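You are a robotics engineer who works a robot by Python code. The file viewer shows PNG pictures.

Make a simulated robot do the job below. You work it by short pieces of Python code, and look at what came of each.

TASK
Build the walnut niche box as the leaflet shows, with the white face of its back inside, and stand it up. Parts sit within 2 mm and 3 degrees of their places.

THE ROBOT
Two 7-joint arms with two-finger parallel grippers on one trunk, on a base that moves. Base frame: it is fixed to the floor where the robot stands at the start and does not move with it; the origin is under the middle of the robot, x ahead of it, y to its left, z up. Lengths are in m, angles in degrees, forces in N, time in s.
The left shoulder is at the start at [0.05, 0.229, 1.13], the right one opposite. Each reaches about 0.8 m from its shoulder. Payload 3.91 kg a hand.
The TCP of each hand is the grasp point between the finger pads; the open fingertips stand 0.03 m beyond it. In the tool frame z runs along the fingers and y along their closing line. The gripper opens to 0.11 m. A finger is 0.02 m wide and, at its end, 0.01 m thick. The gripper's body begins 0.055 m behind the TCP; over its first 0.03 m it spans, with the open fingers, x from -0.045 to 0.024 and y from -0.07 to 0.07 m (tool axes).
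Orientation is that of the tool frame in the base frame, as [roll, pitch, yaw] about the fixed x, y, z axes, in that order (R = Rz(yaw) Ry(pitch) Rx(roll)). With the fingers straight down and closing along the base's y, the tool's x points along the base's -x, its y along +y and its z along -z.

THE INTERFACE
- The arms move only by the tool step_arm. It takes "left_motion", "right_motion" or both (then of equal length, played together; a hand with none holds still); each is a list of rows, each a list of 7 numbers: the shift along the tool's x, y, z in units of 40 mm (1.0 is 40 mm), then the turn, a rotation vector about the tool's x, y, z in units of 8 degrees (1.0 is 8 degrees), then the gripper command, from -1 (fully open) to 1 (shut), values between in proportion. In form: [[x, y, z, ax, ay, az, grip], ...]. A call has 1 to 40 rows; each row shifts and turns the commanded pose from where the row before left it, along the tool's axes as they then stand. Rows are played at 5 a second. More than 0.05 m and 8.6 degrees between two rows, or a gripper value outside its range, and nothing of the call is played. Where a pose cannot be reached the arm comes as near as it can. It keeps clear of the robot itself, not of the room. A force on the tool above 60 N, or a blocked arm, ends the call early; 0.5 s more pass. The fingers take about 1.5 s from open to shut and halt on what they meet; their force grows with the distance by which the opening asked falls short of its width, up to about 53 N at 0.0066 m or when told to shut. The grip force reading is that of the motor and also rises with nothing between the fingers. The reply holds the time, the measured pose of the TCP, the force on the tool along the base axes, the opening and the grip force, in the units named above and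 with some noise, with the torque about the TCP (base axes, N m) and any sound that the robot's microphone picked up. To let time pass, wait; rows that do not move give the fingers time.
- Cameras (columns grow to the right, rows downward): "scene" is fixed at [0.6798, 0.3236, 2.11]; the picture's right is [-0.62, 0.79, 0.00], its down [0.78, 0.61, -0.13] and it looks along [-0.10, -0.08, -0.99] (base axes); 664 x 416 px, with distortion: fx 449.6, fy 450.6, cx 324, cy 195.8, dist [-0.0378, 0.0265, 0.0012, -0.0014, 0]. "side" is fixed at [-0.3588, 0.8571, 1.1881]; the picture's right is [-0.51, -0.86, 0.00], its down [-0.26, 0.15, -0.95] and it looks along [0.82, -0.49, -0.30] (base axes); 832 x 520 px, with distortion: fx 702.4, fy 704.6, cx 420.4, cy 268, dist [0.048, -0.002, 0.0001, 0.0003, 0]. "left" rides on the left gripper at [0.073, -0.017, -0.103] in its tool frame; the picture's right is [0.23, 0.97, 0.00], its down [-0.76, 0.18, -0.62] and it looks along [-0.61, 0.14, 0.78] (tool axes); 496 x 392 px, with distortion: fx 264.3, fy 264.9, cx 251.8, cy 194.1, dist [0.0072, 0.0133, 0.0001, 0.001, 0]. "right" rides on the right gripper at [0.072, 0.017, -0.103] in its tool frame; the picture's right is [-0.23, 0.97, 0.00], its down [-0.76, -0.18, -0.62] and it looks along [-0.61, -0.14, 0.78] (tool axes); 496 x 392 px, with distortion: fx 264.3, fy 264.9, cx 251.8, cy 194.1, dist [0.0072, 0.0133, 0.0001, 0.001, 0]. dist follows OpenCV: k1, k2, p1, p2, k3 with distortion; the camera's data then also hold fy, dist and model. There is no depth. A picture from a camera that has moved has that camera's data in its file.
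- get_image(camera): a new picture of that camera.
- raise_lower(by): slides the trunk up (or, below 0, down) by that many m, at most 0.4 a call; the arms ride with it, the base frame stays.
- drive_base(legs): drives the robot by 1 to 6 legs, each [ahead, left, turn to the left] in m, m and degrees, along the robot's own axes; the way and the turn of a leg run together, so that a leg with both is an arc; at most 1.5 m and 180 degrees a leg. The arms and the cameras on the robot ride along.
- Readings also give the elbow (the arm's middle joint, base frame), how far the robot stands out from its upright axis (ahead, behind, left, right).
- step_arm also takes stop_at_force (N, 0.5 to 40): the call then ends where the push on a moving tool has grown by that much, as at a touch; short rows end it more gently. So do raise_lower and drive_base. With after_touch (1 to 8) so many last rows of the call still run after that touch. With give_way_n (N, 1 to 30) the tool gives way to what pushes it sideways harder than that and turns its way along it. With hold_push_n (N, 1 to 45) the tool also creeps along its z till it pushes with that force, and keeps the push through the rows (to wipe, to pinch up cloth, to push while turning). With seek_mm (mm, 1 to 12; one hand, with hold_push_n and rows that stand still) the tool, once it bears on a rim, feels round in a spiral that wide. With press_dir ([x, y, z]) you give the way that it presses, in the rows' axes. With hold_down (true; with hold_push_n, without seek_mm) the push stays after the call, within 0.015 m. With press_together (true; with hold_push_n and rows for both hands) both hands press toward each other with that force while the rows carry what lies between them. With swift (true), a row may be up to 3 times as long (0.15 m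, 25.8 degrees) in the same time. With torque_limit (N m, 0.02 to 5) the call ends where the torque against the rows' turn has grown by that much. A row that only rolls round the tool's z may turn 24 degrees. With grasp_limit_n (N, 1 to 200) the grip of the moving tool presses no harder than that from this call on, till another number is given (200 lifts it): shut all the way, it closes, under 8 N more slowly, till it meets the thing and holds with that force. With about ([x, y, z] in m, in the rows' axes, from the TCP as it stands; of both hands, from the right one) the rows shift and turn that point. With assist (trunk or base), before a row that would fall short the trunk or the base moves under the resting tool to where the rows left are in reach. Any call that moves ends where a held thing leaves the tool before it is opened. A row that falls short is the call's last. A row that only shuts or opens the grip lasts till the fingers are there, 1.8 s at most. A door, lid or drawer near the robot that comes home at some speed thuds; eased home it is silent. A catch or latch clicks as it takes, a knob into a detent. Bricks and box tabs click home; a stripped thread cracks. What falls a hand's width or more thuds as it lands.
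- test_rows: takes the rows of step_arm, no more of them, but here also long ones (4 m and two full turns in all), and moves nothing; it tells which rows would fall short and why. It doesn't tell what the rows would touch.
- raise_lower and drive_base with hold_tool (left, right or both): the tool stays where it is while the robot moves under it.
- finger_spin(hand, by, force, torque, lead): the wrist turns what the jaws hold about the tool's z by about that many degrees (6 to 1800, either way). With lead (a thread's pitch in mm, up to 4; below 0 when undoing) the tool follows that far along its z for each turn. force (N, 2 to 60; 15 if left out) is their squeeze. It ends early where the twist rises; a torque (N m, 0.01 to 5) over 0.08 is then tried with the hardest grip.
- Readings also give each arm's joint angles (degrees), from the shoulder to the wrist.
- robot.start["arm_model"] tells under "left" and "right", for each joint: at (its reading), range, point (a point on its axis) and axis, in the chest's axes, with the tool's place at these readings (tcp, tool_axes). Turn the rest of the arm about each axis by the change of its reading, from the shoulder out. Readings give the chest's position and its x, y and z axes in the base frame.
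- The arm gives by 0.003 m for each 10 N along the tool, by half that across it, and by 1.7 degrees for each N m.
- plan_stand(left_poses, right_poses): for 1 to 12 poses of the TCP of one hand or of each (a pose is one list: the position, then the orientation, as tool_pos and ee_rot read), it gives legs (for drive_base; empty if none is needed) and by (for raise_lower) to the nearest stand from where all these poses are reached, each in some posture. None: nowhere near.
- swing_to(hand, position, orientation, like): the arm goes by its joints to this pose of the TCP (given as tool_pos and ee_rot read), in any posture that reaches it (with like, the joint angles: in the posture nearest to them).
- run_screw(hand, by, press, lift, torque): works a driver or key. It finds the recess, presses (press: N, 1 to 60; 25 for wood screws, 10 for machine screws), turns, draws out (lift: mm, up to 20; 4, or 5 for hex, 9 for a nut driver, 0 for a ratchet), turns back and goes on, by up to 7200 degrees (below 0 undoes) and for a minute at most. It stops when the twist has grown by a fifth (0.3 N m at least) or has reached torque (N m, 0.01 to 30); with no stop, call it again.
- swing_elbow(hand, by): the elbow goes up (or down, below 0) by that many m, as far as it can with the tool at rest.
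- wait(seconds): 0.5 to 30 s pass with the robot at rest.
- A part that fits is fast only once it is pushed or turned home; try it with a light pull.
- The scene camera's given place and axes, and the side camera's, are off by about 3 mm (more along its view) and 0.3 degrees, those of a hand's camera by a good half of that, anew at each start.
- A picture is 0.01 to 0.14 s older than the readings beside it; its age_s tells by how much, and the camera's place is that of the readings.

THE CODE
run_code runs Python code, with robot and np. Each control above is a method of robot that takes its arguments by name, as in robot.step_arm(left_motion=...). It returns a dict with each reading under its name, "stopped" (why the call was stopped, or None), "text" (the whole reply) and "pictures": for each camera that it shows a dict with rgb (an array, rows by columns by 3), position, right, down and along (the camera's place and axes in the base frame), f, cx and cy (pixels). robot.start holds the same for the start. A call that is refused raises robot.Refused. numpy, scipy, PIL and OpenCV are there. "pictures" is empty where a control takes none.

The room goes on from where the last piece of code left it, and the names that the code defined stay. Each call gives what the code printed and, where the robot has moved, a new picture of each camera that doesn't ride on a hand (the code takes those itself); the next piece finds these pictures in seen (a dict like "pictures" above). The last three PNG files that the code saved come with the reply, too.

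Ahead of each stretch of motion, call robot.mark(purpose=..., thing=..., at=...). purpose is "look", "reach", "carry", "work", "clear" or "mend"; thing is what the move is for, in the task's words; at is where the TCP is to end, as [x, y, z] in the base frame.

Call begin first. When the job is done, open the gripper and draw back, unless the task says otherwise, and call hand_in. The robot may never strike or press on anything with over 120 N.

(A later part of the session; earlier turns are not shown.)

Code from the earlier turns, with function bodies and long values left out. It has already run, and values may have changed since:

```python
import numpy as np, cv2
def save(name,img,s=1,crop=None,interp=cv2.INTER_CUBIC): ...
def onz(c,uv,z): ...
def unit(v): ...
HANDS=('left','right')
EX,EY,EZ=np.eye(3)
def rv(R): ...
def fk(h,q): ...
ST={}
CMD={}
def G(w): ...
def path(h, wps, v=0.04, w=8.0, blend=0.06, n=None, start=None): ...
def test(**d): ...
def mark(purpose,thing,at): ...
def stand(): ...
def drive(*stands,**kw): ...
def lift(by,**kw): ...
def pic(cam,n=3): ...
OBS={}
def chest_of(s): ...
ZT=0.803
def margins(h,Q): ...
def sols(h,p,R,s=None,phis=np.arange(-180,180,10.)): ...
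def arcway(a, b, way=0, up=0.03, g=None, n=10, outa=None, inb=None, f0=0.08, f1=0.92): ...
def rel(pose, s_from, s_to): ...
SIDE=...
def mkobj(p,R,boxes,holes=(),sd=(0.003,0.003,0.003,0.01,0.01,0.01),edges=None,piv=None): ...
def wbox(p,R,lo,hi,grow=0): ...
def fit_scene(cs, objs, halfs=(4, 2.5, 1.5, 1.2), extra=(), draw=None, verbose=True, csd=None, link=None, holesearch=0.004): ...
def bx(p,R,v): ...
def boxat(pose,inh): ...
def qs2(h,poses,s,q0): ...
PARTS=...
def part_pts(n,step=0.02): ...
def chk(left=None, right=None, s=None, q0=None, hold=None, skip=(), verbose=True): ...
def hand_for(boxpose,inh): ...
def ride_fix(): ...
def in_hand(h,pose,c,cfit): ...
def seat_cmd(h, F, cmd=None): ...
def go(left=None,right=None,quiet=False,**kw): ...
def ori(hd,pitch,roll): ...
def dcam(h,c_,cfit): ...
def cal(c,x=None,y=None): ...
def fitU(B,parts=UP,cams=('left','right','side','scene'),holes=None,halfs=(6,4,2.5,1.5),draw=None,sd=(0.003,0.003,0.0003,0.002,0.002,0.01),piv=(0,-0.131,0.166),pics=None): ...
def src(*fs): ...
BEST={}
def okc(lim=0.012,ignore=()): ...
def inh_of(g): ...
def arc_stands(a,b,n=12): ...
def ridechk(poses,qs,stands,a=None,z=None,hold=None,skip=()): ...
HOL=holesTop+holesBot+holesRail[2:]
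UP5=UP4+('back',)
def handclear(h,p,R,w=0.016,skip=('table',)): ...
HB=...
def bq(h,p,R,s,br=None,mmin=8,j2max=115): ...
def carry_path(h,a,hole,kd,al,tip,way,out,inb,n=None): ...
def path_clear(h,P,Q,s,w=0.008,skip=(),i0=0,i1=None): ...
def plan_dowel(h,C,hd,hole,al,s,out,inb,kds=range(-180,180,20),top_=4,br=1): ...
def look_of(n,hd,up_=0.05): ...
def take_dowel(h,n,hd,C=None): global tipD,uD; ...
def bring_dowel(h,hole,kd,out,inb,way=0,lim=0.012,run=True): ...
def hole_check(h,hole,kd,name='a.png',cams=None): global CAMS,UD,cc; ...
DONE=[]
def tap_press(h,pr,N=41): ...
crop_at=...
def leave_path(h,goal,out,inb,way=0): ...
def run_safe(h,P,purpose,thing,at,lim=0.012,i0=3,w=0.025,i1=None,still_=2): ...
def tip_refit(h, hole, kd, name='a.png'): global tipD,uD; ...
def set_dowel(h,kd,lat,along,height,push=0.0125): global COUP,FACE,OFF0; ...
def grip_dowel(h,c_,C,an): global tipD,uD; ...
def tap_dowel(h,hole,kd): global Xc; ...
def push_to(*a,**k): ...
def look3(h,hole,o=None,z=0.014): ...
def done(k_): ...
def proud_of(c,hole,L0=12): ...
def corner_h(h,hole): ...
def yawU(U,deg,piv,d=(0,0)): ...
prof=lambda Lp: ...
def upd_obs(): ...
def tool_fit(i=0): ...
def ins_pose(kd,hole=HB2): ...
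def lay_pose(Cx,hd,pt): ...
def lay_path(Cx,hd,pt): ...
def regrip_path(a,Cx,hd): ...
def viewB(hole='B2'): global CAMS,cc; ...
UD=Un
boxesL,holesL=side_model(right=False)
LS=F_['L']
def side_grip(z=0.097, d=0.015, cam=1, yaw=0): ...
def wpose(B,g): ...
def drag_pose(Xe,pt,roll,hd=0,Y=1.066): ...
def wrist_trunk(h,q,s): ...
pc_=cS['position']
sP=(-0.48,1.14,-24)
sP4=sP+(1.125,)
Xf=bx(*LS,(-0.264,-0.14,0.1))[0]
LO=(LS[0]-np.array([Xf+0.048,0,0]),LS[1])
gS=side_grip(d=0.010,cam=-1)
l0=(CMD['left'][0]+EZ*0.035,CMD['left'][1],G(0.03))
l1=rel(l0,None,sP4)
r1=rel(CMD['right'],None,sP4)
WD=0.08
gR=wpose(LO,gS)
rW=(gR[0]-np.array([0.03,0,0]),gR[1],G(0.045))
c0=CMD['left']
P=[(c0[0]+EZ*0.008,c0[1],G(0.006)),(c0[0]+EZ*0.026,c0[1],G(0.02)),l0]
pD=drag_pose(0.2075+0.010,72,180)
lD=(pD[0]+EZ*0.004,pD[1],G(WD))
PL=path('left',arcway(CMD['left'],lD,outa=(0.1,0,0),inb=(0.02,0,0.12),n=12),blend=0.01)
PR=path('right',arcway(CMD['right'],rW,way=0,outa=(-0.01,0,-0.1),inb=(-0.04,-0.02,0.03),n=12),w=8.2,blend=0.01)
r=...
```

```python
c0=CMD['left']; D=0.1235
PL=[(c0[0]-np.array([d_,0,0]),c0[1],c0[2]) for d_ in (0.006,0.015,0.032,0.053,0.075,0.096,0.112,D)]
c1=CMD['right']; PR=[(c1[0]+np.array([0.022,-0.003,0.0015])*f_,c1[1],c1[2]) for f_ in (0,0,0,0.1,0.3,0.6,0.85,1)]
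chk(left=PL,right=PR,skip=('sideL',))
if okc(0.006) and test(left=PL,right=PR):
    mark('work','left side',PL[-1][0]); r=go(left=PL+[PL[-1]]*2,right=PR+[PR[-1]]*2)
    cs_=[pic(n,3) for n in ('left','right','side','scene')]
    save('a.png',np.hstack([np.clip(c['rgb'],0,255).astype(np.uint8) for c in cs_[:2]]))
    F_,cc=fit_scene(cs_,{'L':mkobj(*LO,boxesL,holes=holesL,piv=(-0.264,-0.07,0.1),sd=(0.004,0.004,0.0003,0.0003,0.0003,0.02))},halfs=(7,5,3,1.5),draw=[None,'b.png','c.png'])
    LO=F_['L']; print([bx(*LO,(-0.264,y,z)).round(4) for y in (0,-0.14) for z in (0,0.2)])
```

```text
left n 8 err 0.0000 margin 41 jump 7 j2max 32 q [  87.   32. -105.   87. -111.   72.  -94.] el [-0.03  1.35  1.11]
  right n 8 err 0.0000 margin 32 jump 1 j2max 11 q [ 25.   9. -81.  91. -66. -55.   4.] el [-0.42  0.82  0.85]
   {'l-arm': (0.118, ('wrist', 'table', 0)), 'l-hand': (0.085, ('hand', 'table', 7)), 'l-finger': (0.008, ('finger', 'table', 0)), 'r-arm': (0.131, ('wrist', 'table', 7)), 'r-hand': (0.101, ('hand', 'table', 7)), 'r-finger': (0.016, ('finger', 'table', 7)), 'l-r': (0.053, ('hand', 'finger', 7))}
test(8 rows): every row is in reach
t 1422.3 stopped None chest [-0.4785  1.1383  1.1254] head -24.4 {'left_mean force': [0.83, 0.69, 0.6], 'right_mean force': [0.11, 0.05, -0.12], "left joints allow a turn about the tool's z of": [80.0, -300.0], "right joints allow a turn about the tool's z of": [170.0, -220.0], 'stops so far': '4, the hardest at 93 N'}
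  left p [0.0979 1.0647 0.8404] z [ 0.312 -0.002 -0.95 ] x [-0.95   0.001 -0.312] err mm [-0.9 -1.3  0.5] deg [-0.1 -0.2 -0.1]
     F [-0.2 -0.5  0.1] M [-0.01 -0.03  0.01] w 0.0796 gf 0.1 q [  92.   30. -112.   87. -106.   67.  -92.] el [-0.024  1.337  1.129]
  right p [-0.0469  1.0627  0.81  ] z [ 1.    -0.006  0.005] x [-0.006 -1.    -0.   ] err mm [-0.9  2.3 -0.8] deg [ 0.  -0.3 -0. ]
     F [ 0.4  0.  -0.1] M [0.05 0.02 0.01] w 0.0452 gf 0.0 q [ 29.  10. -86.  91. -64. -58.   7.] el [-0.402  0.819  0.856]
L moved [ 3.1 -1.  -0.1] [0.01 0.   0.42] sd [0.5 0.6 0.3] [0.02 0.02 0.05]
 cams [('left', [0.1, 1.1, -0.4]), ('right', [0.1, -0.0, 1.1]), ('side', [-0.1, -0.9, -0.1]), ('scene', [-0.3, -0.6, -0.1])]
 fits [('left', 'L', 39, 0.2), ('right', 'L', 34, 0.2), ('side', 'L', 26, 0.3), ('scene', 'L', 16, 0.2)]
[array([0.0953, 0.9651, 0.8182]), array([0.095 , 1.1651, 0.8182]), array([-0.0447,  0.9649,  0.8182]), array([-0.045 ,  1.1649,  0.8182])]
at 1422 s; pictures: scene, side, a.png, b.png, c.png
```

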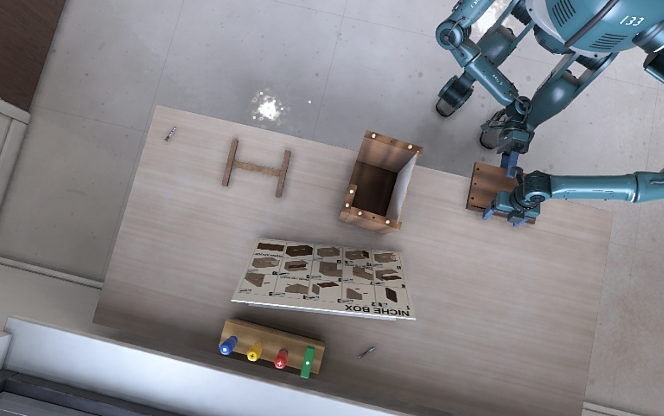

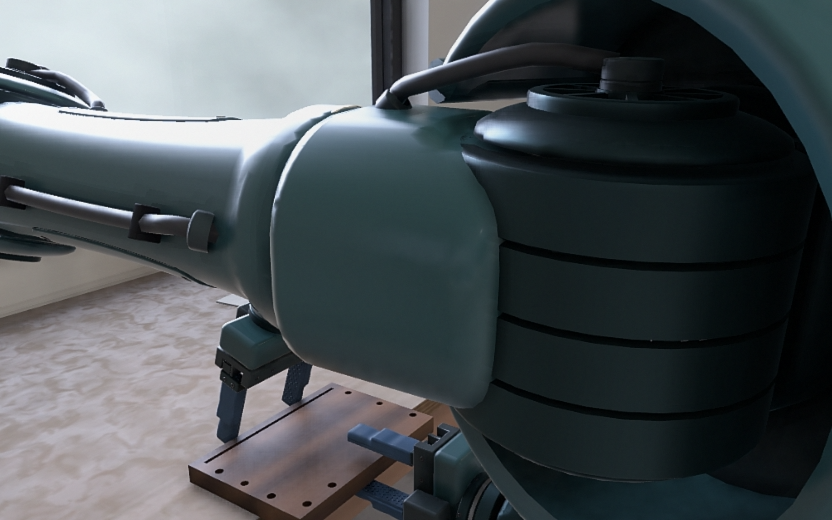

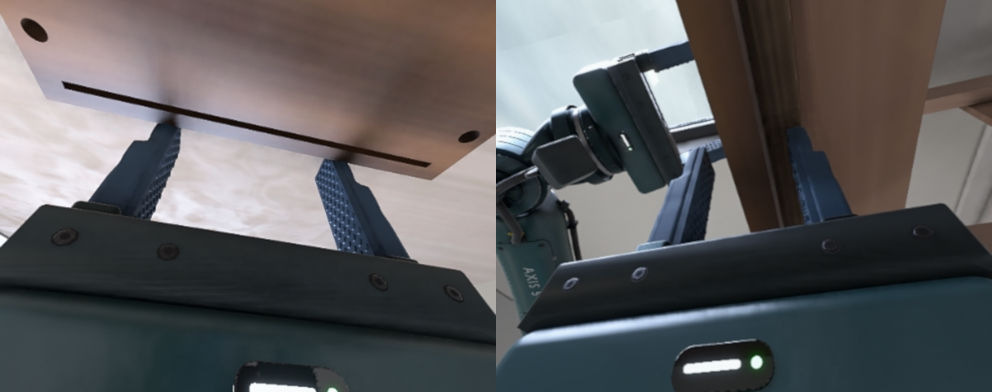

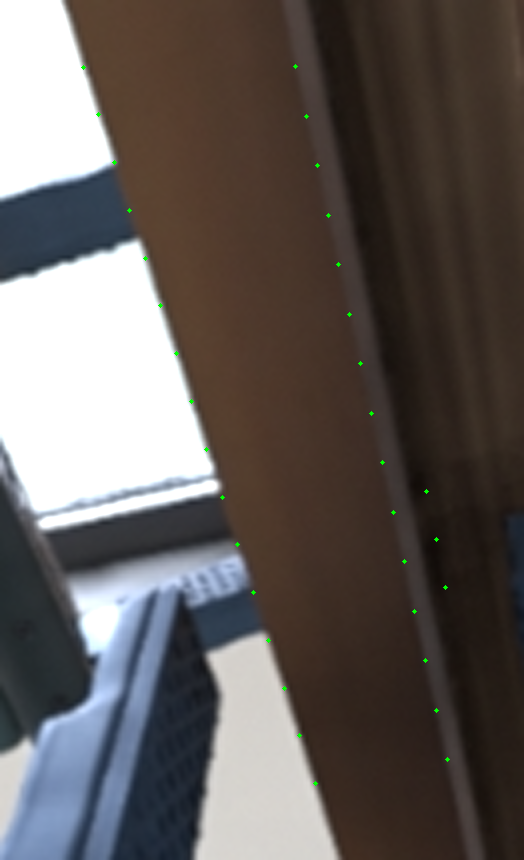

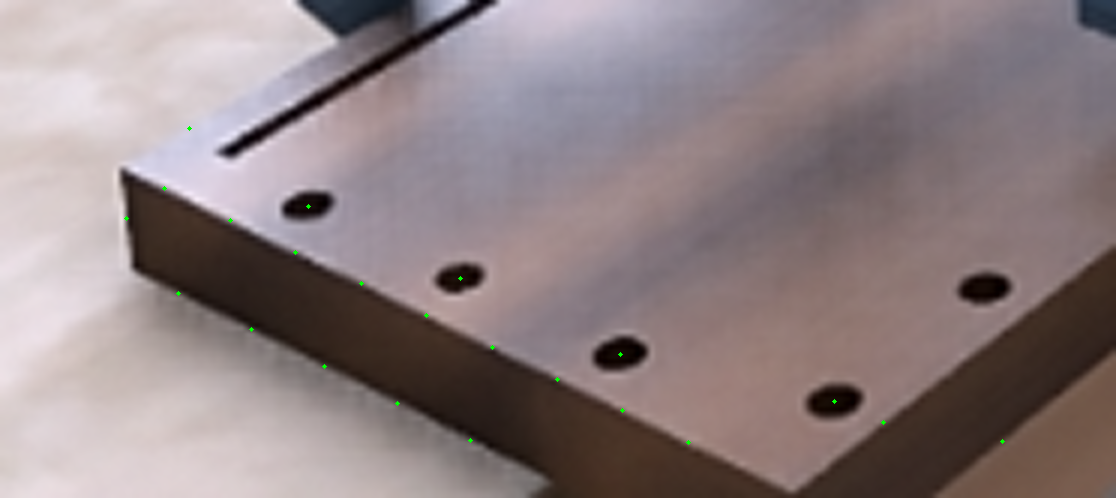

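```python
hdU=np.degrees(np.arctan2(UD[1][1,1],UD[1][0,1])); print(hdU)
def press_pose(d,z,hd,pt,roll=0,h=0.0,B=None):
    B=B or UD; R=ori(hd,pt,roll); low=np.array([(-0.01 if roll==0 else 0.01),0,0.03]); return bx(*B,(-0.282-h,-d,z))-R@low,R
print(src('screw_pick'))
res=[]
for X in (-0.25,-0.30,-0.35):
  for Y in (0.35,0.45,0.55,0.65):
    for hd in (-15,0,15,30):
      for zt in (1.125,1.22):
        s=(X,Y,hd,zt); p,R=wpose(UD,side_grip(d=0.008,cam=-1)); Q=sols('right',p+EZ*0.012,R,s,np.arange(-180,180,10.))
        if not len(Q): continue
        m=margins('right',Q); okq=[(min(mm,abs(q[5])),q[:7].round(0).astype(int).tolist()) for q,mm in zip(Q,m) if q[5]<0 and 60<q[0]<125 and q[2]<0 and -110<q[2]<-70]
        if not okq: continue
        # natural posture: the one with j3 closest to -90
        q=min(okq,key=lambda o:abs(o[1][2]+90)); res.append((round(q[0]),s,q[1]))
for o in sorted(res,key=lambda o:-o[0])[:25]: print(o)
```

```text
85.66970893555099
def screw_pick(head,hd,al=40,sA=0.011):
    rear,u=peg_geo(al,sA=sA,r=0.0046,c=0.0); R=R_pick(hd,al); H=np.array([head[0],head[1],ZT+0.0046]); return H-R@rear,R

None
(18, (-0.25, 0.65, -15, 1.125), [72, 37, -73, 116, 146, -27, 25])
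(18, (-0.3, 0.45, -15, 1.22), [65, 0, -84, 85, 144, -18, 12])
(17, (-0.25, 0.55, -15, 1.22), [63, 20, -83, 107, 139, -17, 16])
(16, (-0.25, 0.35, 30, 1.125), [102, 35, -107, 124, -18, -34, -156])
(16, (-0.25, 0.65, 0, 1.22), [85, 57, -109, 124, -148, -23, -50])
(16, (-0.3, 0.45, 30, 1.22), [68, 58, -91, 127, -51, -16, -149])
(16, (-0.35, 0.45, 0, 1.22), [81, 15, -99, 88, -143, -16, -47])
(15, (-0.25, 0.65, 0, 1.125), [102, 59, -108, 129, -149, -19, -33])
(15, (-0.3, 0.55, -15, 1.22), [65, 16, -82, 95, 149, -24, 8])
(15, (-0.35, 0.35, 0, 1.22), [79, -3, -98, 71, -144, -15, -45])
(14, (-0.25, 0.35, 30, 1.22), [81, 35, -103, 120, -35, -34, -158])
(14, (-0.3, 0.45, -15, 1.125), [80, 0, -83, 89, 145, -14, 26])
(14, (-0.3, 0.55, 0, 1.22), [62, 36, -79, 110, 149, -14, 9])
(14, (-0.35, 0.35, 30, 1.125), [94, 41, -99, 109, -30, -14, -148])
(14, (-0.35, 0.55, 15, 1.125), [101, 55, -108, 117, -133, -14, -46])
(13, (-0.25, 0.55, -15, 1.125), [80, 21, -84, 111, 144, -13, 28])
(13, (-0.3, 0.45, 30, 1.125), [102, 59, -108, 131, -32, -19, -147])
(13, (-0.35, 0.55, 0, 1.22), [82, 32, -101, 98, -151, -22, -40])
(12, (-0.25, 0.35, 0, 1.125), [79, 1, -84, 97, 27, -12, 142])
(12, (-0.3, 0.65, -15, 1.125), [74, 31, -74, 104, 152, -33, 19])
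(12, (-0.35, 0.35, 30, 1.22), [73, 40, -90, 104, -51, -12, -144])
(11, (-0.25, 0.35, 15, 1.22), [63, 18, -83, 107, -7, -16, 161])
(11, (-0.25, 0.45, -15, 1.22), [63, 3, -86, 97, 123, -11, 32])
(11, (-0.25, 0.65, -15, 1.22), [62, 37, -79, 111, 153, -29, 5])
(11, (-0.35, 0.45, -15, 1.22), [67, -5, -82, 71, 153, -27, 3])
at 1422 s; pictures: none, as the robot has not moved
```

```python
def qual(h,p,R,s,br,j3r=(-118,-80)):
    Q=sols(h,p,R,s,np.arange(-180,180,6.))
    if not len(Q): return None
    m=margins(h,Q); o=[(min(mm,abs(q[5])),q[:7].round(0).astype(int).tolist()) for q,mm in zip(Q,m) if np.sign(q[5])==br and 30<q[0]<150 and j3r[0]<q[2]<j3r[1]]
    if len(o)<2: return None
    o.sort(key=lambda x:x[1][2]); return round(np.mean([x[0] for x in o])),round(max(x[0] for x in o)),o[len(o)//2][1]
res=[]
for yaw in (-20,0,20):
  p,R=wpose(UD,side_grip(d=0.008,cam=-1,yaw=yaw))
  for X in (-0.25,-0.32):
    for Y in (0.3,0.4,0.5,0.6):
      for hd in (0,15,30,45):
        for zt in (1.125,1.26):
          s=(X,Y,hd,zt); o=qual('right',p+EZ*0.012,R,s,-1)
          if o: res.append((o[0],o[1],yaw,s,o[2]))
for o in sorted(res,key=lambda o:-o[0])[:30]: print(o)
cS=cal(pic('side',1)); print(onz(cS,(428,481),0))
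```

```text
(24, 31, -20, (-0.32, 0.3, 30, 1.26), [80, 27, -104, 84, -139, -25, -52])
(24, 32, 0, (-0.32, 0.3, 45, 1.26), [74, 50, -100, 112, -50, -30, -145])
(24, 33, 20, (-0.32, 0.5, 0, 1.26), [77, 24, -106, 109, -50, -29, -145])
(23, 30, 0, (-0.32, 0.3, 30, 1.26), [74, 29, -99, 97, -56, -21, -138])
(22, 31, -20, (-0.32, 0.4, 15, 1.125), [102, 24, -110, 92, -141, -30, -32])
(22, 30, -20, (-0.32, 0.4, 30, 1.26), [81, 45, -107, 101, -140, -27, -55])
(22, 28, -20, (-0.32, 0.4, 45, 1.26), [73, 68, -100, 114, -137, -24, -63])
(21, 28, 0, (-0.25, 0.3, 15, 1.125), [98, 8, -102, 101, -23, -24, -149])
(21, 27, 0, (-0.25, 0.3, 15, 1.26), [77, 7, -104, 93, -50, -24, -142])
(21, 30, 0, (-0.25, 0.4, 15, 1.26), [72, 26, -101, 112, -52, -22, -148])
(21, 25, 0, (-0.25, 0.6, 0, 1.26), [79, 45, -110, 119, -130, -21, -72])
(21, 26, 0, (-0.32, 0.3, 30, 1.125), [99, 30, -105, 105, -28, -21, -146])
(21, 30, 0, (-0.32, 0.4, 30, 1.26), [73, 47, -101, 114, -66, -22, -132])
(20, 26, -20, (-0.25, 0.5, 15, 1.26), [80, 43, -108, 112, -149, -26, -51])
(20, 27, -20, (-0.32, 0.3, 15, 1.125), [97, 7, -105, 73, -146, -28, -25])
(20, 28, 0, (-0.25, 0.3, 30, 1.125), [102, 25, -107, 115, -18, -35, -152])
(20, 30, 0, (-0.25, 0.3, 30, 1.26), [78, 25, -106, 107, -43, -35, -150])
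(19, 27, -20, (-0.25, 0.3, 15, 1.26), [77, 7, -103, 81, -142, -21, -50])
(19, 28, -20, (-0.25, 0.4, 15, 1.26), [78, 25, -105, 100, -141, -21, -56])
(19, 23, -20, (-0.32, 0.3, 30, 1.125), [99, 29, -106, 92, -135, -19, -39])
(19, 28, -20, (-0.32, 0.3, 45, 1.26), [75, 50, -99, 100, -127, -20, -68])
(19, 27, 0, (-0.32, 0.5, 0, 1.26), [79, 24, -105, 98, -131, -19, -64])
(19, 27, 20, (-0.32, 0.6, 0, 1.26), [72, 43, -101, 117, -70, -19, -131])
(18, 25, -20, (-0.25, 0.3, 15, 1.125), [98, 8, -104, 89, -127, -17, -46])
(18, 27, -20, (-0.25, 0.3, 30, 1.26), [79, 27, -105, 97, -109, -18, -84])
(18, 28, -20, (-0.25, 0.4, 0, 1.125), [98, 7, -103, 92, -146, -25, -29])
(18, 25, -20, (-0.25, 0.4, 30, 1.26), [73, 46, -101, 113, -125, -16, -76])
(18, 28, -20, (-0.25, 0.5, 0, 1.125), [102, 24, -108, 105, -145, -31, -31])
(18, 20, -20, (-0.25, 0.5, 30, 1.26), [71, 65, -102, 124, -147, -22, -59])
(18, 18, 0, (-0.32, 0.4, 45, 1.26), [70, 68, -101, 126, -65, -29, -136])
[0.5562 0.0634 0.    ]
at 1422 s; pictures: none, as the robot has not moved
```

```python
c1=CMD['right']; c0=CMD['left']
Rg=wpose(LO,side_grip(d=0.008,cam=-1))[1]; Rg=Rg@ST['right']['R'].T@c1[1]
pg=c1[0]+np.array([0.0097,-0.0005,-0.0008])
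PR=[(c1[0]+(pg-c1[0])*0.6,Rg,G(0.034)),(pg,Rg,G(0.026))]+[(pg,Rg,1.)]*4
PL=[c0,c0,c0,(c0[0]+[0.004,0,0.002],c0[1],c0[2]),(c0[0]+[0.008,0,0.012],c0[1],c0[2]),(c0[0]+[0.01,0.004,0.035],c0[1],c0[2])]
print(test(left=PL,right=PR))
mark('reach','left side',pg); r=go(left=PL,right=PR)
cs_=[pic(n,3) for n in ('right','left','side','scene')]
F_,cc=fit_scene(cs_,{'L':mkobj(*LO,boxesL,holes=holesL,piv=(-0.264,-0.07,0.1),sd=(0.002,0.002,0.001,0.005,0.005,0.01))},halfs=(4,2.5,1.5),draw=[None,'b.png'])
LO=F_['L']; inL=in_hand('right',LO,cs_[0],cc[0]); print(inL, inh_of(side_grip(d=0.008,cam=-1)))
```

```text
test(6 rows): every row is in reach
True
t 1424.4 stopped None chest [-0.4785  1.1383  1.1254] head -24.4 {"left joints allow a turn about the tool's z of": [70.0, -270.0], "right joints allow a turn about the tool's z of": [170.0, -220.0], 'stops so far': '4, the hardest at 93 N'}
  left p [0.1081 1.0695 0.8754] z [ 0.312 -0.004 -0.95 ] x [-0.95   0.001 -0.312] err mm [-0.7 -0.5  0.5] deg [-0.2 -0.2 -0.1]
     F [-0.  -0.1 -0.2] M [-0.    0.01  0.02] w 0.0796 gf 0.1 q [  95.   31. -111.   87. -103.   70.  -96.] el [-0.028  1.348  1.146]
  right p [-0.0358  1.0596  0.8106] z [ 1.     0.002 -0.003] x [ 0.002 -1.     0.002] err mm [ 0.5 -0.3  0.6] deg [-0.1 -0.1  0. ]
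     F [-1.4  0.  -0.1] M [ 0.03 -0.07  0.04] w 0.0177 gf 53.2 q [ 30.   9. -85.  90. -63. -57.   7.] el [-0.395  0.819  0.857]
L moved [-0.5  0.8 -0.3] [0.11 0.12 0.03] sd [0.5 0.6 0.4] [0.08 0.08 0.06]
 cams [('right', [1.0, 0.0, 0.5]), ('left', [-0.3, 0.4, 0.1]), ('side', [-0.4, -0.5, -0.6]), ('scene', [-0.5, -0.3, 0.1])]
 fits [('right', 'L', 25, 0.2), ('left', 'L', 41, 0.1), ('side', 'L', 28, 0.3), ('scene', 'L', 15, 0.0)]
(array([ 0.0965, -0.2719,  0.1313]), array([[ 0.0035,  0.0009, -1.    ],
       [-1.    , -0.0009, -0.0035],
       [-0.0009,  1.    ,  0.0009]])) (array([ 0.097, -0.273,  0.132]), array([[ 0.,  0., -1.],
       [-1.,  0.,  0.],
       [ 0.,  1.,  0.]]))
at 1424 s; pictures: scene, side, b.png
```

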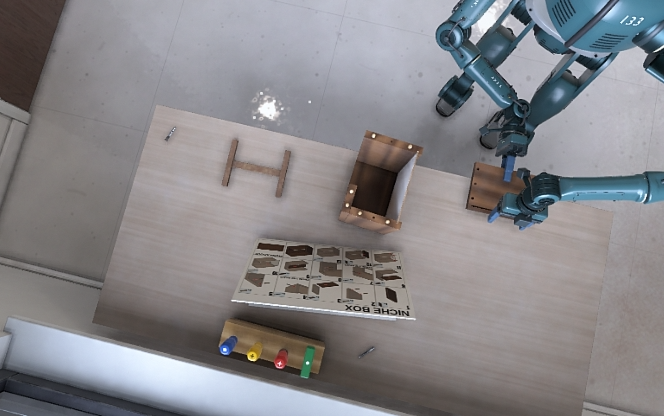

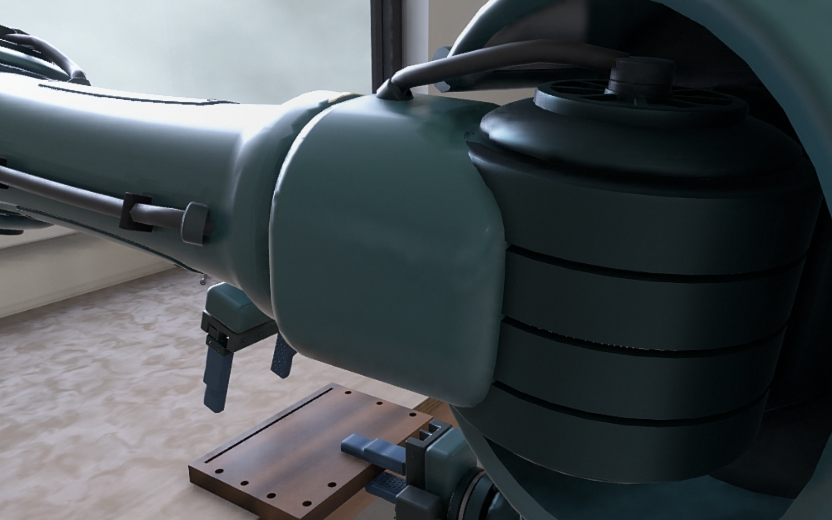

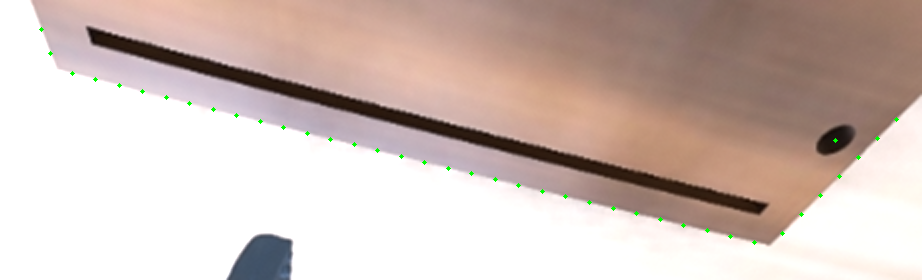

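```python
sQ=(-0.27,0.36,22); ZQ=1.26; sQ4=sQ+(ZQ,)
del OBS['sideL']
def camview(h,pose,X):
    c=dcam(h,pose[0],pose[1]) if False else None
    t=np.array([0.073,-0.017,-0.103]) if h=='left' else np.array([0.072,0.017,-0.103]); sg=1 if h=='left' else -1
    A=np.array([[0.23*sg,0.97,0],[-0.76,0.18*sg,-0.62],[-0.61,0.14*sg,0.78]]); v=((np.atleast_2d(X)-pose[0])@pose[1]-t)@A.T
    return np.c_[251.8+264.3*v[:,0]/v[:,2],194.1+264.9*v[:,1]/v[:,2]].round(0).astype(int).tolist()
crn=np.array([bx(*UD,(-0.297,y,z)) for y,z in ((-0.14,0),(0,0),(0,0.2),(-0.14,0.2))])
for p,hd,pt in (((-0.05,0.79,1.15),-35,45),((-0.06,0.78,1.16),-25,40),((-0.04,0.80,1.17),-40,45),((-0.06,0.76,1.17),-20,45)):
    lo=(np.array(p),ori(hd,pt,180),-1.); print(p,hd,pt,camview('left',lo,crn),qual('left',lo[0],lo[1],sQ4,1),qual('left',lo[0],lo[1],sQ4,-1),handclear('left',lo[0],lo[1],0.11))
for d_,z_,hd,pt in ((0.03,0.18,-30,75),(0.03,0.18,-60,60),(0.03,0.02,-30,75),(0.07,0.1,-30,80)):
    print('press',d_,z_,hd,pt,qual('left',*press_pose(d_,z_,hd,pt,180),sQ4,1))
```

```text
(-0.05, 0.79, 1.15) -35 45 [[136, 151], [269, 158], [309, 199], [226, 190]] None None (0.08, 'U1')
(-0.06, 0.78, 1.16) -25 40 [[124, 121], [271, 139], [288, 175], [205, 163]] (10, 10, [102, 108, -95, 134, -68, 51, 153]) (10, 10, [102, 108, -95, 134, 112, -51, -27]) (0.091, 'U1')
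(-0.04, 0.8, 1.17) -40 45 [[141, 134], [265, 131], [318, 186], [236, 180]] None None (0.094, 'U1')
(-0.06, 0.76, 1.17) -20 45 [[128, 119], [285, 138], [283, 183], [197, 171]] None (5, 5, [99, 105, -87, 139, 104, -55, -9]) (0.091, 'U1')
press 0.03 0.18 -30 75 (3, 4, [108, 33, -109, 79, -70, 70, 170])
press 0.03 0.18 -60 60 (40, 44, [100, 39, -99, 74, -59, 69, 128])
press 0.03 0.02 -30 75 None
press 0.07 0.1 -30 80 None
at 1424 s; pictures: none, as the robot has not moved
```

```python
OBS['brd']=wbox(*UD,(-0.305,-0.14,0),(-0.264,0,0.2))
tL=np.array([0.073,-0.017,-0.103]); AL_=np.array([[0.23,0.97,0],[-0.76,0.18,-0.62],[-0.61,0.14,0.78]])
def aim_left(R,X,dist,uv=(250,115)):
    d=unit(AL_.T@np.array([(uv[0]-251.8)/264.3,(uv[1]-194.1)/264.9,1])); return X-R@(tL+d*dist)
res=[]
for sq in [(-0.27,0.36,22,1.26),(-0.32,0.40,22,1.26)]:
  for roll in (0,60,120,180,-60,-120):
    for pt in (15,30,45,60):
      for hd in (-70,-45,-20,5,30):
        R=ori(hd,pt,roll); X=bx(*UD,(-0.272,-0.05,0.0)); p=aim_left(R,X,0.23); cp_=p+R@tL
        if cp_[0]>-0.08: continue
        o=qual('left',p,R,sq,1)
        if not o or o[0]<14: continue
        hc=handclear('left',p,R,0.11)
        if hc[0]<0.03: continue
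        v=X-cp_; res.append((round(np.degrees(np.arcsin(-v[2]/0.23))),round(np.degrees(np.arctan2(v[1],v[0]))),sq[0],roll,pt,hd,p.round(3).tolist(),o[0],o[2]))
for o in sorted(res)[:30]: print(o)
```

```text
(-7, -41, -0.27, 180, 15, -45, [-0.057, 0.791, 1.107], 30, [62, 101, -86, 114, -5, 50, 71])
(7, -49, -0.32, 120, 15, -70, [-0.026, 0.811, 1.113], 34, [79, 74, -94, 91, -15, 72, 139])
(7, -24, -0.27, 120, 15, -45, [-0.063, 0.782, 1.113], 28, [62, 102, -86, 116, -5, 49, 132])
(8, -41, -0.27, 180, 30, -45, [-0.051, 0.785, 1.135], 25, [80, 101, -88, 119, -35, 51, 106])
(14, -62, -0.27, -120, 30, -45, [-0.042, 0.79, 1.139], 27, [77, 100, -84, 117, -34, 52, 47])
(21, -47, -0.32, 120, 30, -70, [-0.023, 0.802, 1.14], 17, [86, 75, -90, 98, -32, 70, 158])
(29, -26, -0.27, 60, 15, -45, [-0.06, 0.781, 1.125], 15, [80, 103, -99, 117, -12, 50, -160])
(37, -50, -0.27, 0, 15, -45, [-0.052, 0.787, 1.13], 28, [77, 101, -95, 116, -11, 50, -100])
(43, -47, -0.32, 60, 30, -70, [-0.02, 0.797, 1.15], 29, [90, 75, -92, 99, -32, 70, -141])
(48, -13, -0.32, 120, 60, -45, [-0.029, 0.748, 1.182], 23, [110, 72, -96, 121, -68, 70, -138])
at 1424 s; pictures: none, as the robot has not moved
```

```python
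Robs=ori(-45,12,0); pObs=aim_left(Robs,bx(*UD,(-0.272,-0.05,0.0)),0.238); lObs=(pObs,Robs,-1.); print(pObs,camview('left',lObs,crn),qual('left',pObs,Robs,sQ4,1),handclear('left',pObs,Robs,0.11))
del OBS['brd']
pPl,RPl=hand_for(UD,inL); rCar=(pPl+EZ*0.115,RPl,1.)
sNow=stand()+(ST['chest'][2],)
lC=rel(lObs,sQ4,sNow); rC=rel(rCar,sQ4,sNow); print(lC[0],rC[0])
PL=path('left',arcway(CMD['left'],lC,outa=(0,0.05,0.07),inb=(0.03,0.03,0.02),n=12),w=8.2,blend=0.01)
c1=CMD['right']; a=(c1[0]+[-0.002,0,0.008],c1[1],1.)
for way in (0,1):
    PR=[c1,c1,a]+path('right',arcway(a,rC,way=way,outa=(-0.03,-0.03,0.16),inb=(-0.03,-0.03,-0.01),n=16,f0=0.1,f1=1.0),start=a,w=8.3,blend=0.01)
    r=qs2('right',PR,None,ST['right']['q']); print(way,len(PR),r and (r['m'],r['m6'],r['tr'],r['jump'],r['q'].round(0)))
    if r: qq=chk(left=PL,right=PR,hold=('right',inL,('left',)))
```

```text
[-0.0573  0.7936  1.1287] [[326, 76], [201, 102], [96, -12], [215, -7]] (30, 30, [58, 102, -81, 114, -1, 52, -110]) (0.052, 'brd')
[-0.0177  1.283   0.9941] [-0.0245  1.0458  1.0704]
0 27 (20, 42, 119, 8, array([ 32.,   5., -37., 115.,  45., -46.,  80.]))
  left n 27 err 0.0000 margin 28 jump 10 j2max 102 q [  74.  102.  -94.  114.   -6.   52. -106.] el [-0.25  1.62  1.14]
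  right n 27 err 0.0000 margin 20 jump 8 j2max 17 q [ 32.   5. -37. 115.  45. -46.  80.] el [-0.37  0.82  0.87]
   {'l-arm': (0.167, ('wrist', 'table', 0)), 'l-hand': (0.133, ('hand', 'table', 0)), 'l-finger': (0.057, ('finger', 'table', 0)), 'r-arm': (0.122, ('wrist', 'table', 1)), 'r-hand': (0.091, ('hand', 'table', 0)), 'r-finger': (0.006, ('finger', 'table', 0)), 'l-r': (0.103, ('hand', 'hand', 0)), 'load-table': (-0.001, ('left', 'table', 0)), 'load-obs': (0.187, ('left', 'U1', 23)), 'load-trunk': (0.216, ('left', 24)), 'load-l': (0.009, ('left', 'finger', 4)), 'load-r': (0.077, ('left', 'wrist', 26))}
1 28 (20, 32, 146, 11, array([ 103.,   25., -115.,  115.,  -38.,  -32., -134.]))
  left n 28 err 0.0000 margin 28 jump 10 j2max 102 q [  74.  102.  -94.  114.   -6.   52. -106.] el [-0.25  1.62  1.14]
  right n 28 err 0.0000 margin 20 jump 11 j2max 29 q [ 103.   25. -115.  115.  -38.  -32. -134.] el [-0.32  0.69  1.18]
   {'l-arm': (0.167, ('wrist', 'table', 0)), 'l-hand': (0.133, ('hand', 'table', 0)), 'l-finger': (0.057, ('finger', 'table', 0)), 'r-arm': (0.122, ('wrist', 'table', 1)), 'r-hand': (0.091, ('hand', 'table', 0)), 'r-finger': (0.006, ('finger', 'table', 0)), 'l-r': (0.103, ('hand', 'hand', 0)), 'load-table': (-0.001, ('left', 'table', 0)), 'load-obs': (0.187, ('left', 'U1', 24)), 'load-trunk': (0.216, ('left', 25)), 'load-l': (0.016, ('left', 'finger', 4)), 'load-r': (0.077, ('left', 'wrist', 27))}
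at 1424 s; pictures: none, as the robot has not moved
```

```python
lCar=(np.array([0.03,0.87,1.17]),ori(-25,35,0),-1.); lC=rel(lCar,sQ4,sNow)
PL=path('left',arcway(CMD['left'],lC,outa=(0.02,0.06,0.09),inb=(0.02,-0.02,0.0),n=12),w=8.2,blend=0.01,n=22)
PR=[c1,c1,c1,a]+path('right',arcway(a,rC,way=1,outa=(-0.04,-0.03,0.16),inb=(-0.03,-0.03,-0.01),n=16,f0=0.1,f1=1.0),start=a,w=8.3,blend=0.01)
PL=path('left',arcway(CMD['left'],lC,outa=(0.02,0.06,0.09),inb=(0.02,-0.02,0.0),n=12),w=8.2,blend=0.01)
qq=chk(left=PL,right=PR,hold=('right',inL,('left',)))
r=qs2('left',PL,None,ST['left']['q']); 
def armpts(h,q,s=None):
    ch,Rc=chest_of(s); W=fk(h,q)[2]@Rc.T+ch; f=np.linspace(0,1,13)[:,None]; return np.vstack([W[1]+f*(W[3]-W[1]),W[3]+f*(W[5]-W[3])])
print(min(np.linalg.norm(armpts('left',q)-pc_,axis=1).min() for q in r['Q']))
# the load's height over the table along the way
print([round((part_pts('left')@boxat(p_,inL)[1].T+boxat(p_,inL)[0])[:,2].min()-ZT,3) for p_ in PR])
up_=ZQ-ST['chest'][2]
ridechk({'left':(lC[0]+EZ*up_,)+lC[1:],'right':(rC[0]+EZ*up_,)+rC[1:]},qq,[sQ],z=ZQ,hold=('right',inL,('left',)))
print(test(left=PL,right=PR), np.array(arc_stands(stand(),sQ)).round(2)[:,0])
```

```text
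left n 29 err 0.0000 margin 37 jump 6 j2max 90 q [ 83.  90. -79. 106. -55.  48. -43.] el [-0.19  1.6   1.13]
  right n 29 err 0.0000 margin 19 jump 11 j2max 30 q [ 103.   25. -115.  115.  -38.  -32. -134.] el [-0.32  0.69  1.18]
   {'l-arm': (0.169, ('wrist', 'table', 0)), 'l-hand': (0.135, ('hand', 'table', 0)), 'l-finger': (0.058, ('finger', 'table', 0)), 'r-arm': (0.122, ('wrist', 'table', 2)), 'r-hand': (0.091, ('hand', 'table', 0)), 'r-finger': (0.006, ('finger', 'table', 0)), 'l-r': (0.107, ('hand', 'hand', 0)), 'load-table': (-0.001, ('left', 'table', 0)), 'load-obs': (0.187, ('left', 'U1', 25)), 'load-trunk': (0.216, ('left', 25)), 'load-l': (0.041, ('left', 'finger', 5)), 'load-r': (0.077, ('left', 'wrist', 28))}
0.15936785830131606
[np.float64(-0.001), np.float64(-0.001), np.float64(-0.001), np.float64(0.007), np.float64(0.025), np.float64(0.053), np.float64(0.057), np.float64(0.059), np.float64(0.062), np.float64(0.064), np.float64(0.068), np.float64(0.072), np.float64(0.077), np.float64(0.083), np.float64(0.09), np.float64(0.098), np.float64(0.108), np.float64(0.116), np.float64(0.126), np.float64(0.137), np.float64(0.149), np.float64(0.162), np.float64(0.176), np.float64(0.191), np.float64(0.207), np.float64(0.222), np.float64(0.239), np.float64(0.254), np.float64(0.262)]
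 ride {'larm': (0.195, 'w:U1'), 'lhand': (0.144, 'h:U1'), 'lfinger': (0.074, 'f:U1'), 'rarm': (0.067, 'w:pB2'), 'rhand': (0.039, 'h:pB2'), 'rfinger': (0.093, 'f:pB1'), 'load': (0.101, 'pB1')}
test(29 rows): every row is in reach
True [-0.49 -0.49 -0.49 -0.48 -0.47 -0.45 -0.43 -0.41 -0.38 -0.35 -0.31 -0.27]
at 1424 s; pictures: scene, side
```

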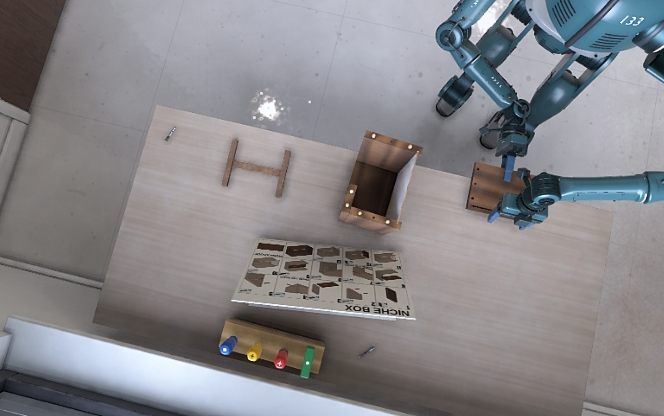

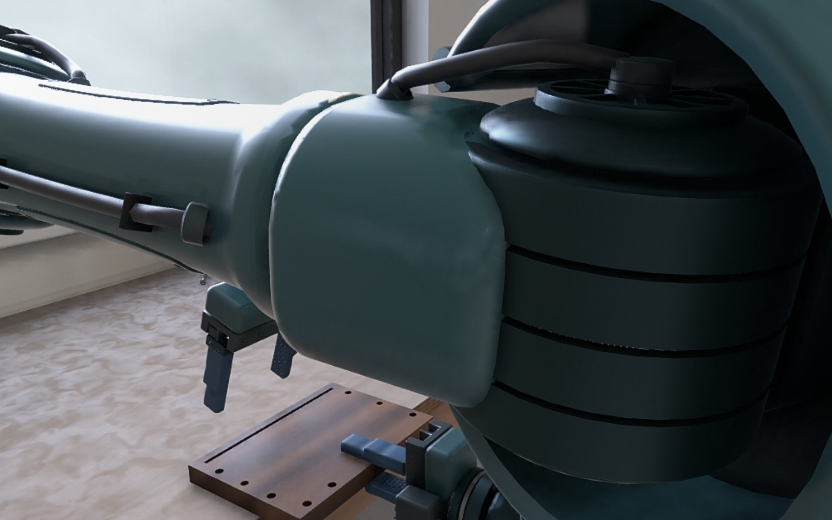

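```python
mark('carry','left side',rC[0]); r=go(left=PL,right=PR)
print(r['stopped'])
```

```text
t 1430.6 stopped None chest [-0.4779  1.1386  1.1234] head -24.4 {"left joints allow a turn about the tool's z of": [130.0, -210.0], "right joints allow a turn about the tool's z of": [360.0, -70.0], 'stops so far': '4, the hardest at 93 N'}
  left p [0.0978 1.2713 1.0366] z [ 0.262 -0.776 -0.574] x [ 0.182 -0.544  0.819] err mm [-0.  -1.1  1.2] deg [ 0.  -0.1  0.1]
     F [0.4 0.1 0. ] M [-0.04 -0.01  0.01] w 0.1085 gf 0.1 q [ 97.  90. -93. 106. -55.  48. -43.] el [-0.19   1.601  1.124]
  right p [-0.026   1.0464  1.0699] z [0.776 0.631 0.002] x [-0.631  0.776 -0.01 ] err mm [-1.5  0.6 -0.5] deg [-0.2 -0.3 -0. ]
     F [ 1.  -0.2 -3.8] M [-0.12  0.15 -0.02] w 0.0177 gf 52.8 q [ 109.   22. -121.  116.  -41.  -36. -127.] el [-0.316  0.701  1.207]
None
at 1431 s; pictures: scene, side
```

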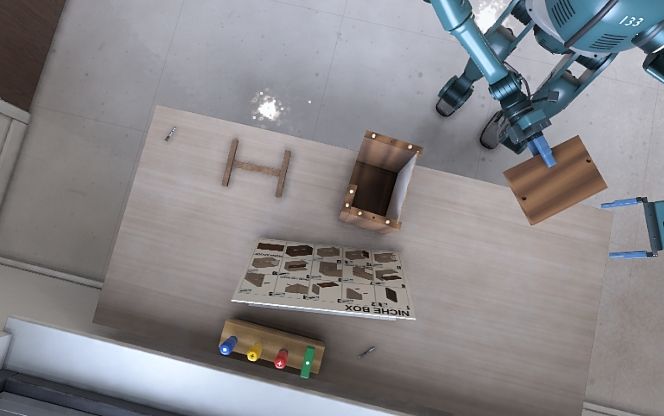

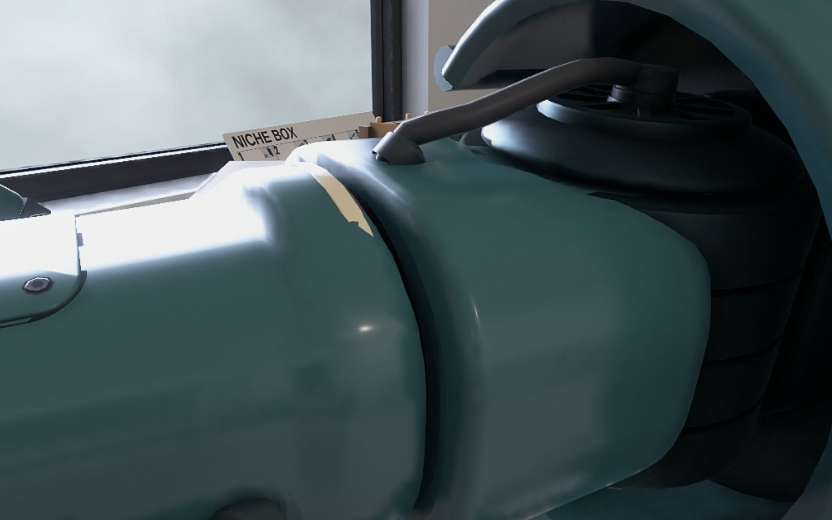

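```python
refScene=pic('scene',8)
up_=ZQ-ST['chest'][2]
print(ridechk({h:(CMD[h][0]+EZ*up_,)+CMD[h][1:] for h in HANDS},{h:ST[h]['q'] for h in HANDS},[sQ],z=ZQ,hold=('right',inL,('left',))))
mark('carry','left side',rCar[0]); r=lift(up_); print(r['stopped'])
if not r['stopped'] and ST['right']['p'][2]>1.2:
    r=drive(sQ); print(r['stopped']); ride_fix()
```

```text
ride {'larm': (0.195, 'w:U1'), 'lhand': (0.145, 'h:U1'), 'lfinger': (0.076, 'f:U1'), 'rarm': (0.067, 'w:pB2'), 'rhand': (0.041, 'h:pB2'), 'rfinger': (0.095, 'f:pB1'), 'load': (0.103, 'pB1')}
0.041
t 1432.8 stopped None chest [-0.4776  1.1394  1.2595] head -24.4 {'stops so far': '4, the hardest at 93 N'}
  left p [0.0981 1.2721 1.1716] z [ 0.26  -0.777 -0.574] x [ 0.182 -0.544  0.819] err mm [-0.  -1.1  0.2] deg [-0. -0. -0.]
     F [-0.1 -0.   0.5] M [-0.02  0.05  0.  ] w 0.1085 gf 0.0 q [100.  90. -96. 106. -55.  48. -43.] el [-0.191  1.602  1.258]
  right p [-0.0258  1.0452  1.2043] z [0.777 0.63  0.002] x [-0.63   0.777 -0.005] err mm [-1.5 -1.3 -2.1] deg [-0.  -0.1 -0.1]
     F [-0.2  0.7 -2.5] M [-0.09  0.17 -0.02] w 0.0177 gf 53.2 q [ 109.   22. -121.  116.  -41.  -36. -126.] el [-0.314  0.701  1.345]
None
t 1439.9 stopped None chest [-0.2708  0.3644  1.2612] head 21.5 {'stops so far': '4, the hardest at 93 N', 'cut short': 'leg 1'}
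  left p [0.0342 0.8704 1.1729] z [ 0.741 -0.349 -0.574] x [ 0.518 -0.247  0.819] err mm [ 0.8 -0.8 -0.3] deg [ 0.1 -0.1  0.2]
     F [ 0.4 -1.  -0.2] M [-0.01 -0.    0.02] w 0.1085 gf 0.0 q [100.  90. -96. 106. -55.  48. -43.] el [-0.401  0.892  1.26 ]
  right p [0.1116 0.6266 1.2047] z [0.085 0.996 0.003] x [-0.996  0.085 -0.005] err mm [ 0.5  0.9 -3.5] deg [ 0.1 -0.1  0. ]
     F [ 0.7 -0.6 -2.4] M [-0.2   0.04  0.03] w 0.0177 gf 53.6 q [ 109.   22. -121.  116.  -41.  -36. -126.] el [0.155 0.179 1.35 ]
None
at 1440 s; pictures: scene, side
```

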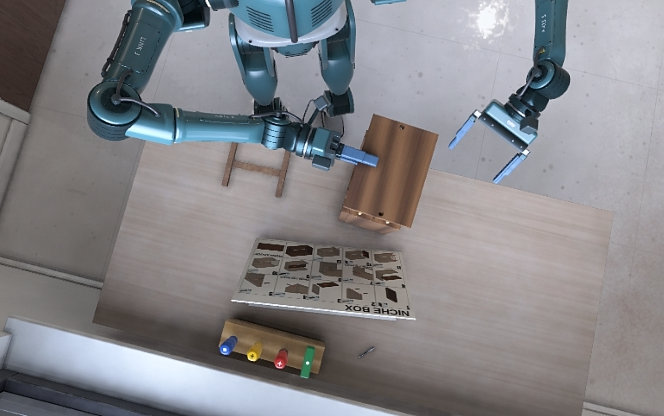

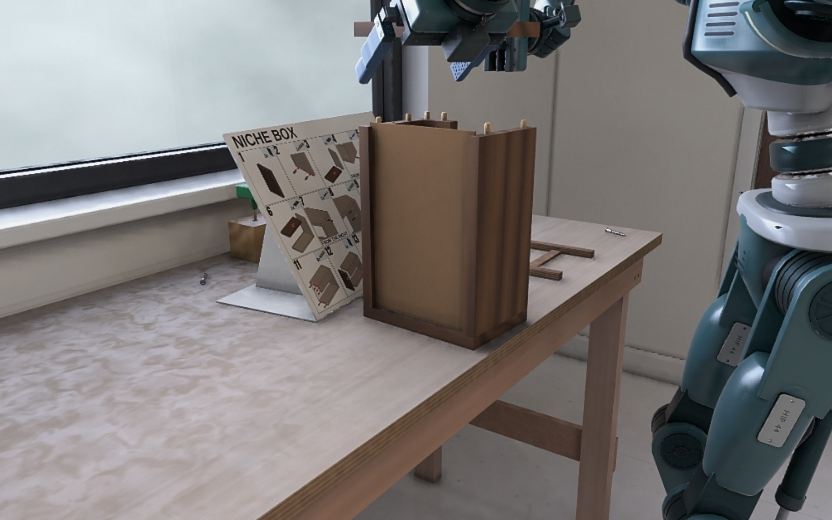

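```python
refSide=pic('side',8)
hl=[x for x in HOL if not any(np.allclose(x[0],HB[k]) for k in DONE)]
Un,_,cc=fitU(UD,parts=UP5,holes=hl,halfs=(5,3,1.5),sd=(0.002,0.002,0.0002,0.0005,0.0005,0.006),piv=(-0.264,-0.07,0.1),pics=[refSide,refScene],draw=['b.png'])
UD=Un; upd_obs()
print({k:proud_of(cc[0],k,12)[2] for k in HB})
save('a.png',crop_at(cc[0],bx(*UD,(-0.264,-0.05,0.08)),100,1200)[350:850])
```

```text
U moved [-0.3 -0.5  0. ] [-0.02  0.01  0.07] sd [0.7 0.7 0.2] [0.02 0.02 0.05]
 cams [('side', [0.0, 0.4, -0.2]), ('scene', [0.1, -0.2, -0.4])]
 fits [('side', 'U', 130, 0.4), ('scene', 'U', 60, 0.8)]
{'B1': np.float64(13.9), 'B2': np.float64(10.5), 'T1': np.float64(10.2), 'T2': np.float64(9.7), 'R1': np.float64(10.6), 'R2': np.float64(12.4)}
at 1440 s; pictures: b.png, a.png
```

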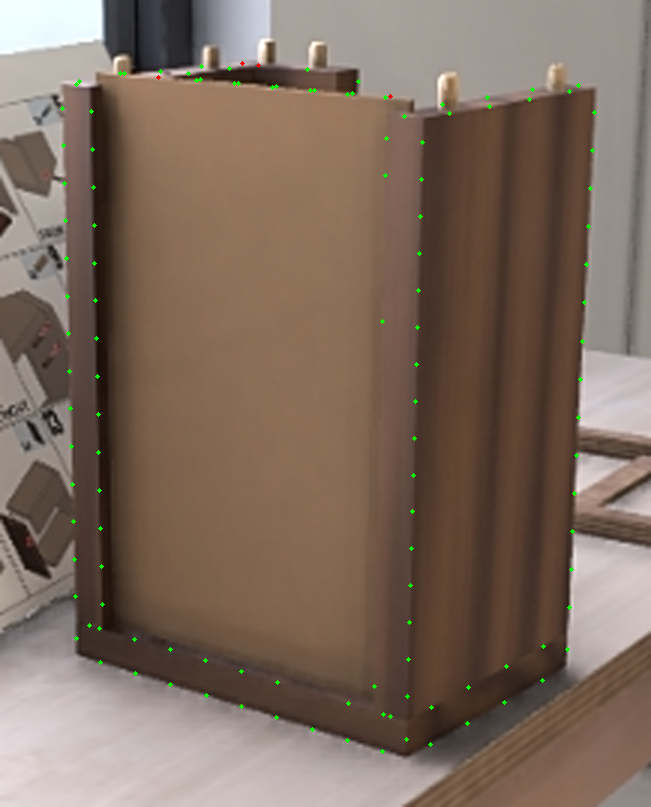

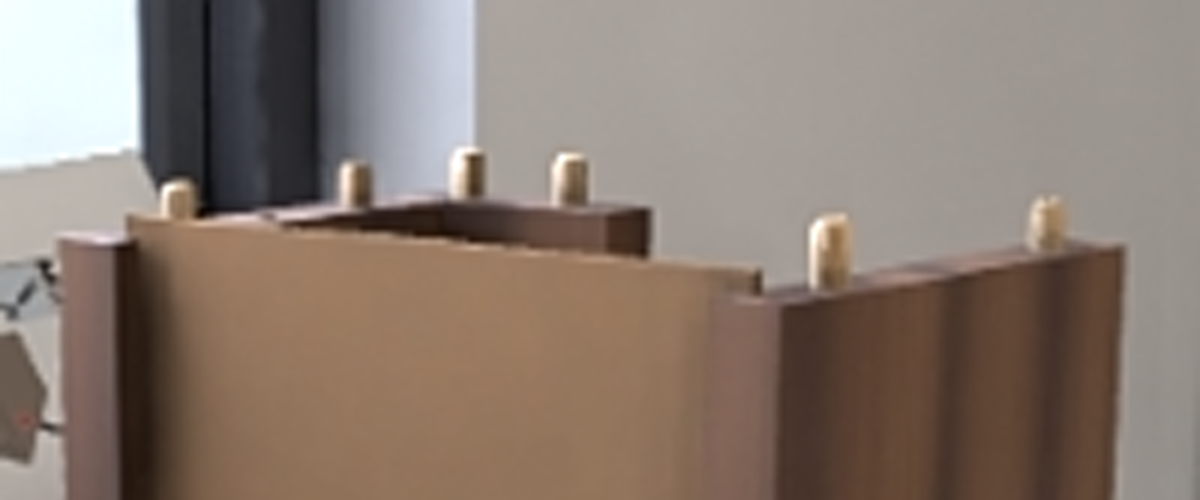

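```python
holesLo=[((-0.282,-a,b),(-1,0,0),0.0036) for k,(a,b) in SIDE.items() if k in '27']
Bnow=boxat((ST['right']['p'],ST['right']['R']),inL)
cs_=[pic(n,4) for n in ('scene','side')]
F_,cc=fit_scene(cs_,{'L':mkobj(*Bnow,boxesL,holes=holesLo,piv=(-0.273,-0.07,0.1),sd=(0.002,0.002,0.001,0.004,0.004,0.01))},halfs=(4,2.5,1.5),draw=['a.png'])
Fp={'A':(UD[0]+EZ*0.021,UD[1]),'B':F_['L']}; gl=seat_cmd('right',Fp); print(gl[0],CMD['right'][0],rv(gl[1]@CMD['right'][1].T))
PR=path('right',[((gl[0]*0.8+CMD['right'][0]*0.2)*[1,1,0]+EZ*(gl[0][2]+0.04),gl[1],1.),gl],v=0.018,blend=0.01)
PL=path('left',arcway(CMD['left'],lObs,outa=(-0.04,0.0,0),inb=(-0.02,0.02,0),n=8),v=0.03,blend=0.01)
qq=chk(left=PL,right=PR,hold=('right',inL,('left',)))
if okc(0.004) and test(left=PL,right=PR):
    mark('carry','left side',gl[0]); r=go(left=PL+[PL[-1]]*2,right=PR+[PR[-1]]*2)
```

```text
L moved [-0.   0.   0.5] [-0.03 -0.01 -0.33] sd [0.8 0.8 0.7] [0.19 0.12 0.1 ]
 cams [('scene', [-0.3, 0.0, -0.2]), ('side', [0.3, -0.0, -0.3])]
 fits [('scene', 'L', 33, 0.4), ('side', 'L', 7, 0.3)]
[0.1099 0.6242 1.1119] [0.1114 0.6262 1.2061] [-0.1359  0.082   0.8806]
  left n 7 err 0.0000 margin 29 jump 13 j2max 105 q [  91.  103. -109.  115.  -11.   52. -101.] el [-0.47  0.86  1.25]
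  right n 7 err 0.0000 margin 27 jump 3 j2max 24 q [  89.   24. -117.  109.  -55.  -34. -130.] el [0.17 0.18 1.25]
   {'l-arm': (0.177, ('wrist', 'U1', 5)), 'l-hand': (0.143, ('hand', 'U1', 6)), 'l-finger': (0.064, ('finger', 'U1', 6)), 'r-arm': (0.085, ('wrist', 'U3', 6)), 'r-hand': (0.047, ('hand', 'U3', 6)), 'r-finger': (0.029, ('finger', 'U3', 6)), 'l-r': (0.166, ('finger', 'finger', 0)), 'load-table': (0.304, ('left', 'table', 6)), 'load-obs': (0.01, ('left', 'pT1', 6)), 'load-trunk': (0.214, ('left', 5)), 'load-l': (0.043, ('left', 'finger', 0)), 'load-r': (0.077, ('left', 'wrist', 6))}
test(7 rows): every row is in reach
t 1442.4 stopped None chest [-0.271   0.3647  1.2592] head 21.5 {'left_mean force': [0.06, 0.02, 0.1], 'right_mean force': [0.1, 0.07, -3.39], "left joints allow a turn about the tool's z of": [110.0, -290.0], "right joints allow a turn about the tool's z of": [360.0, -60.0], 'stops so far': '4, the hardest at 93 N'}
  left p [-0.0605  0.7947  1.1296] z [ 0.692 -0.691 -0.208] x [ 0.146 -0.148  0.978] err mm [-3.2  1.1  0.9] deg [ 0.1 -0.1  0. ]
     F [ 0.3 -1.7 -0.5] M [0.02 0.02 0.04] w 0.1085 gf 0.2 q [ 101.  105. -116.  115.  -15.   53.  -97.] el [-0.477  0.858  1.239]
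  right p [0.1105 0.6236 1.1122] z [ 0.073  0.997 -0.   ] x [-0.997  0.073 -0.002] err mm [ 0.6 -0.6  0.3] deg [ 0.   0.1 -0.2]
     F [-0.4  0.1 -3.5] M [-0.2   0.04  0.  ] w 0.0177 gf 52.9 q [  95.   20. -125.  110.  -56.  -40. -124.] el [0.168 0.192 1.274]
at 1442 s; pictures: scene, side, a.png
```

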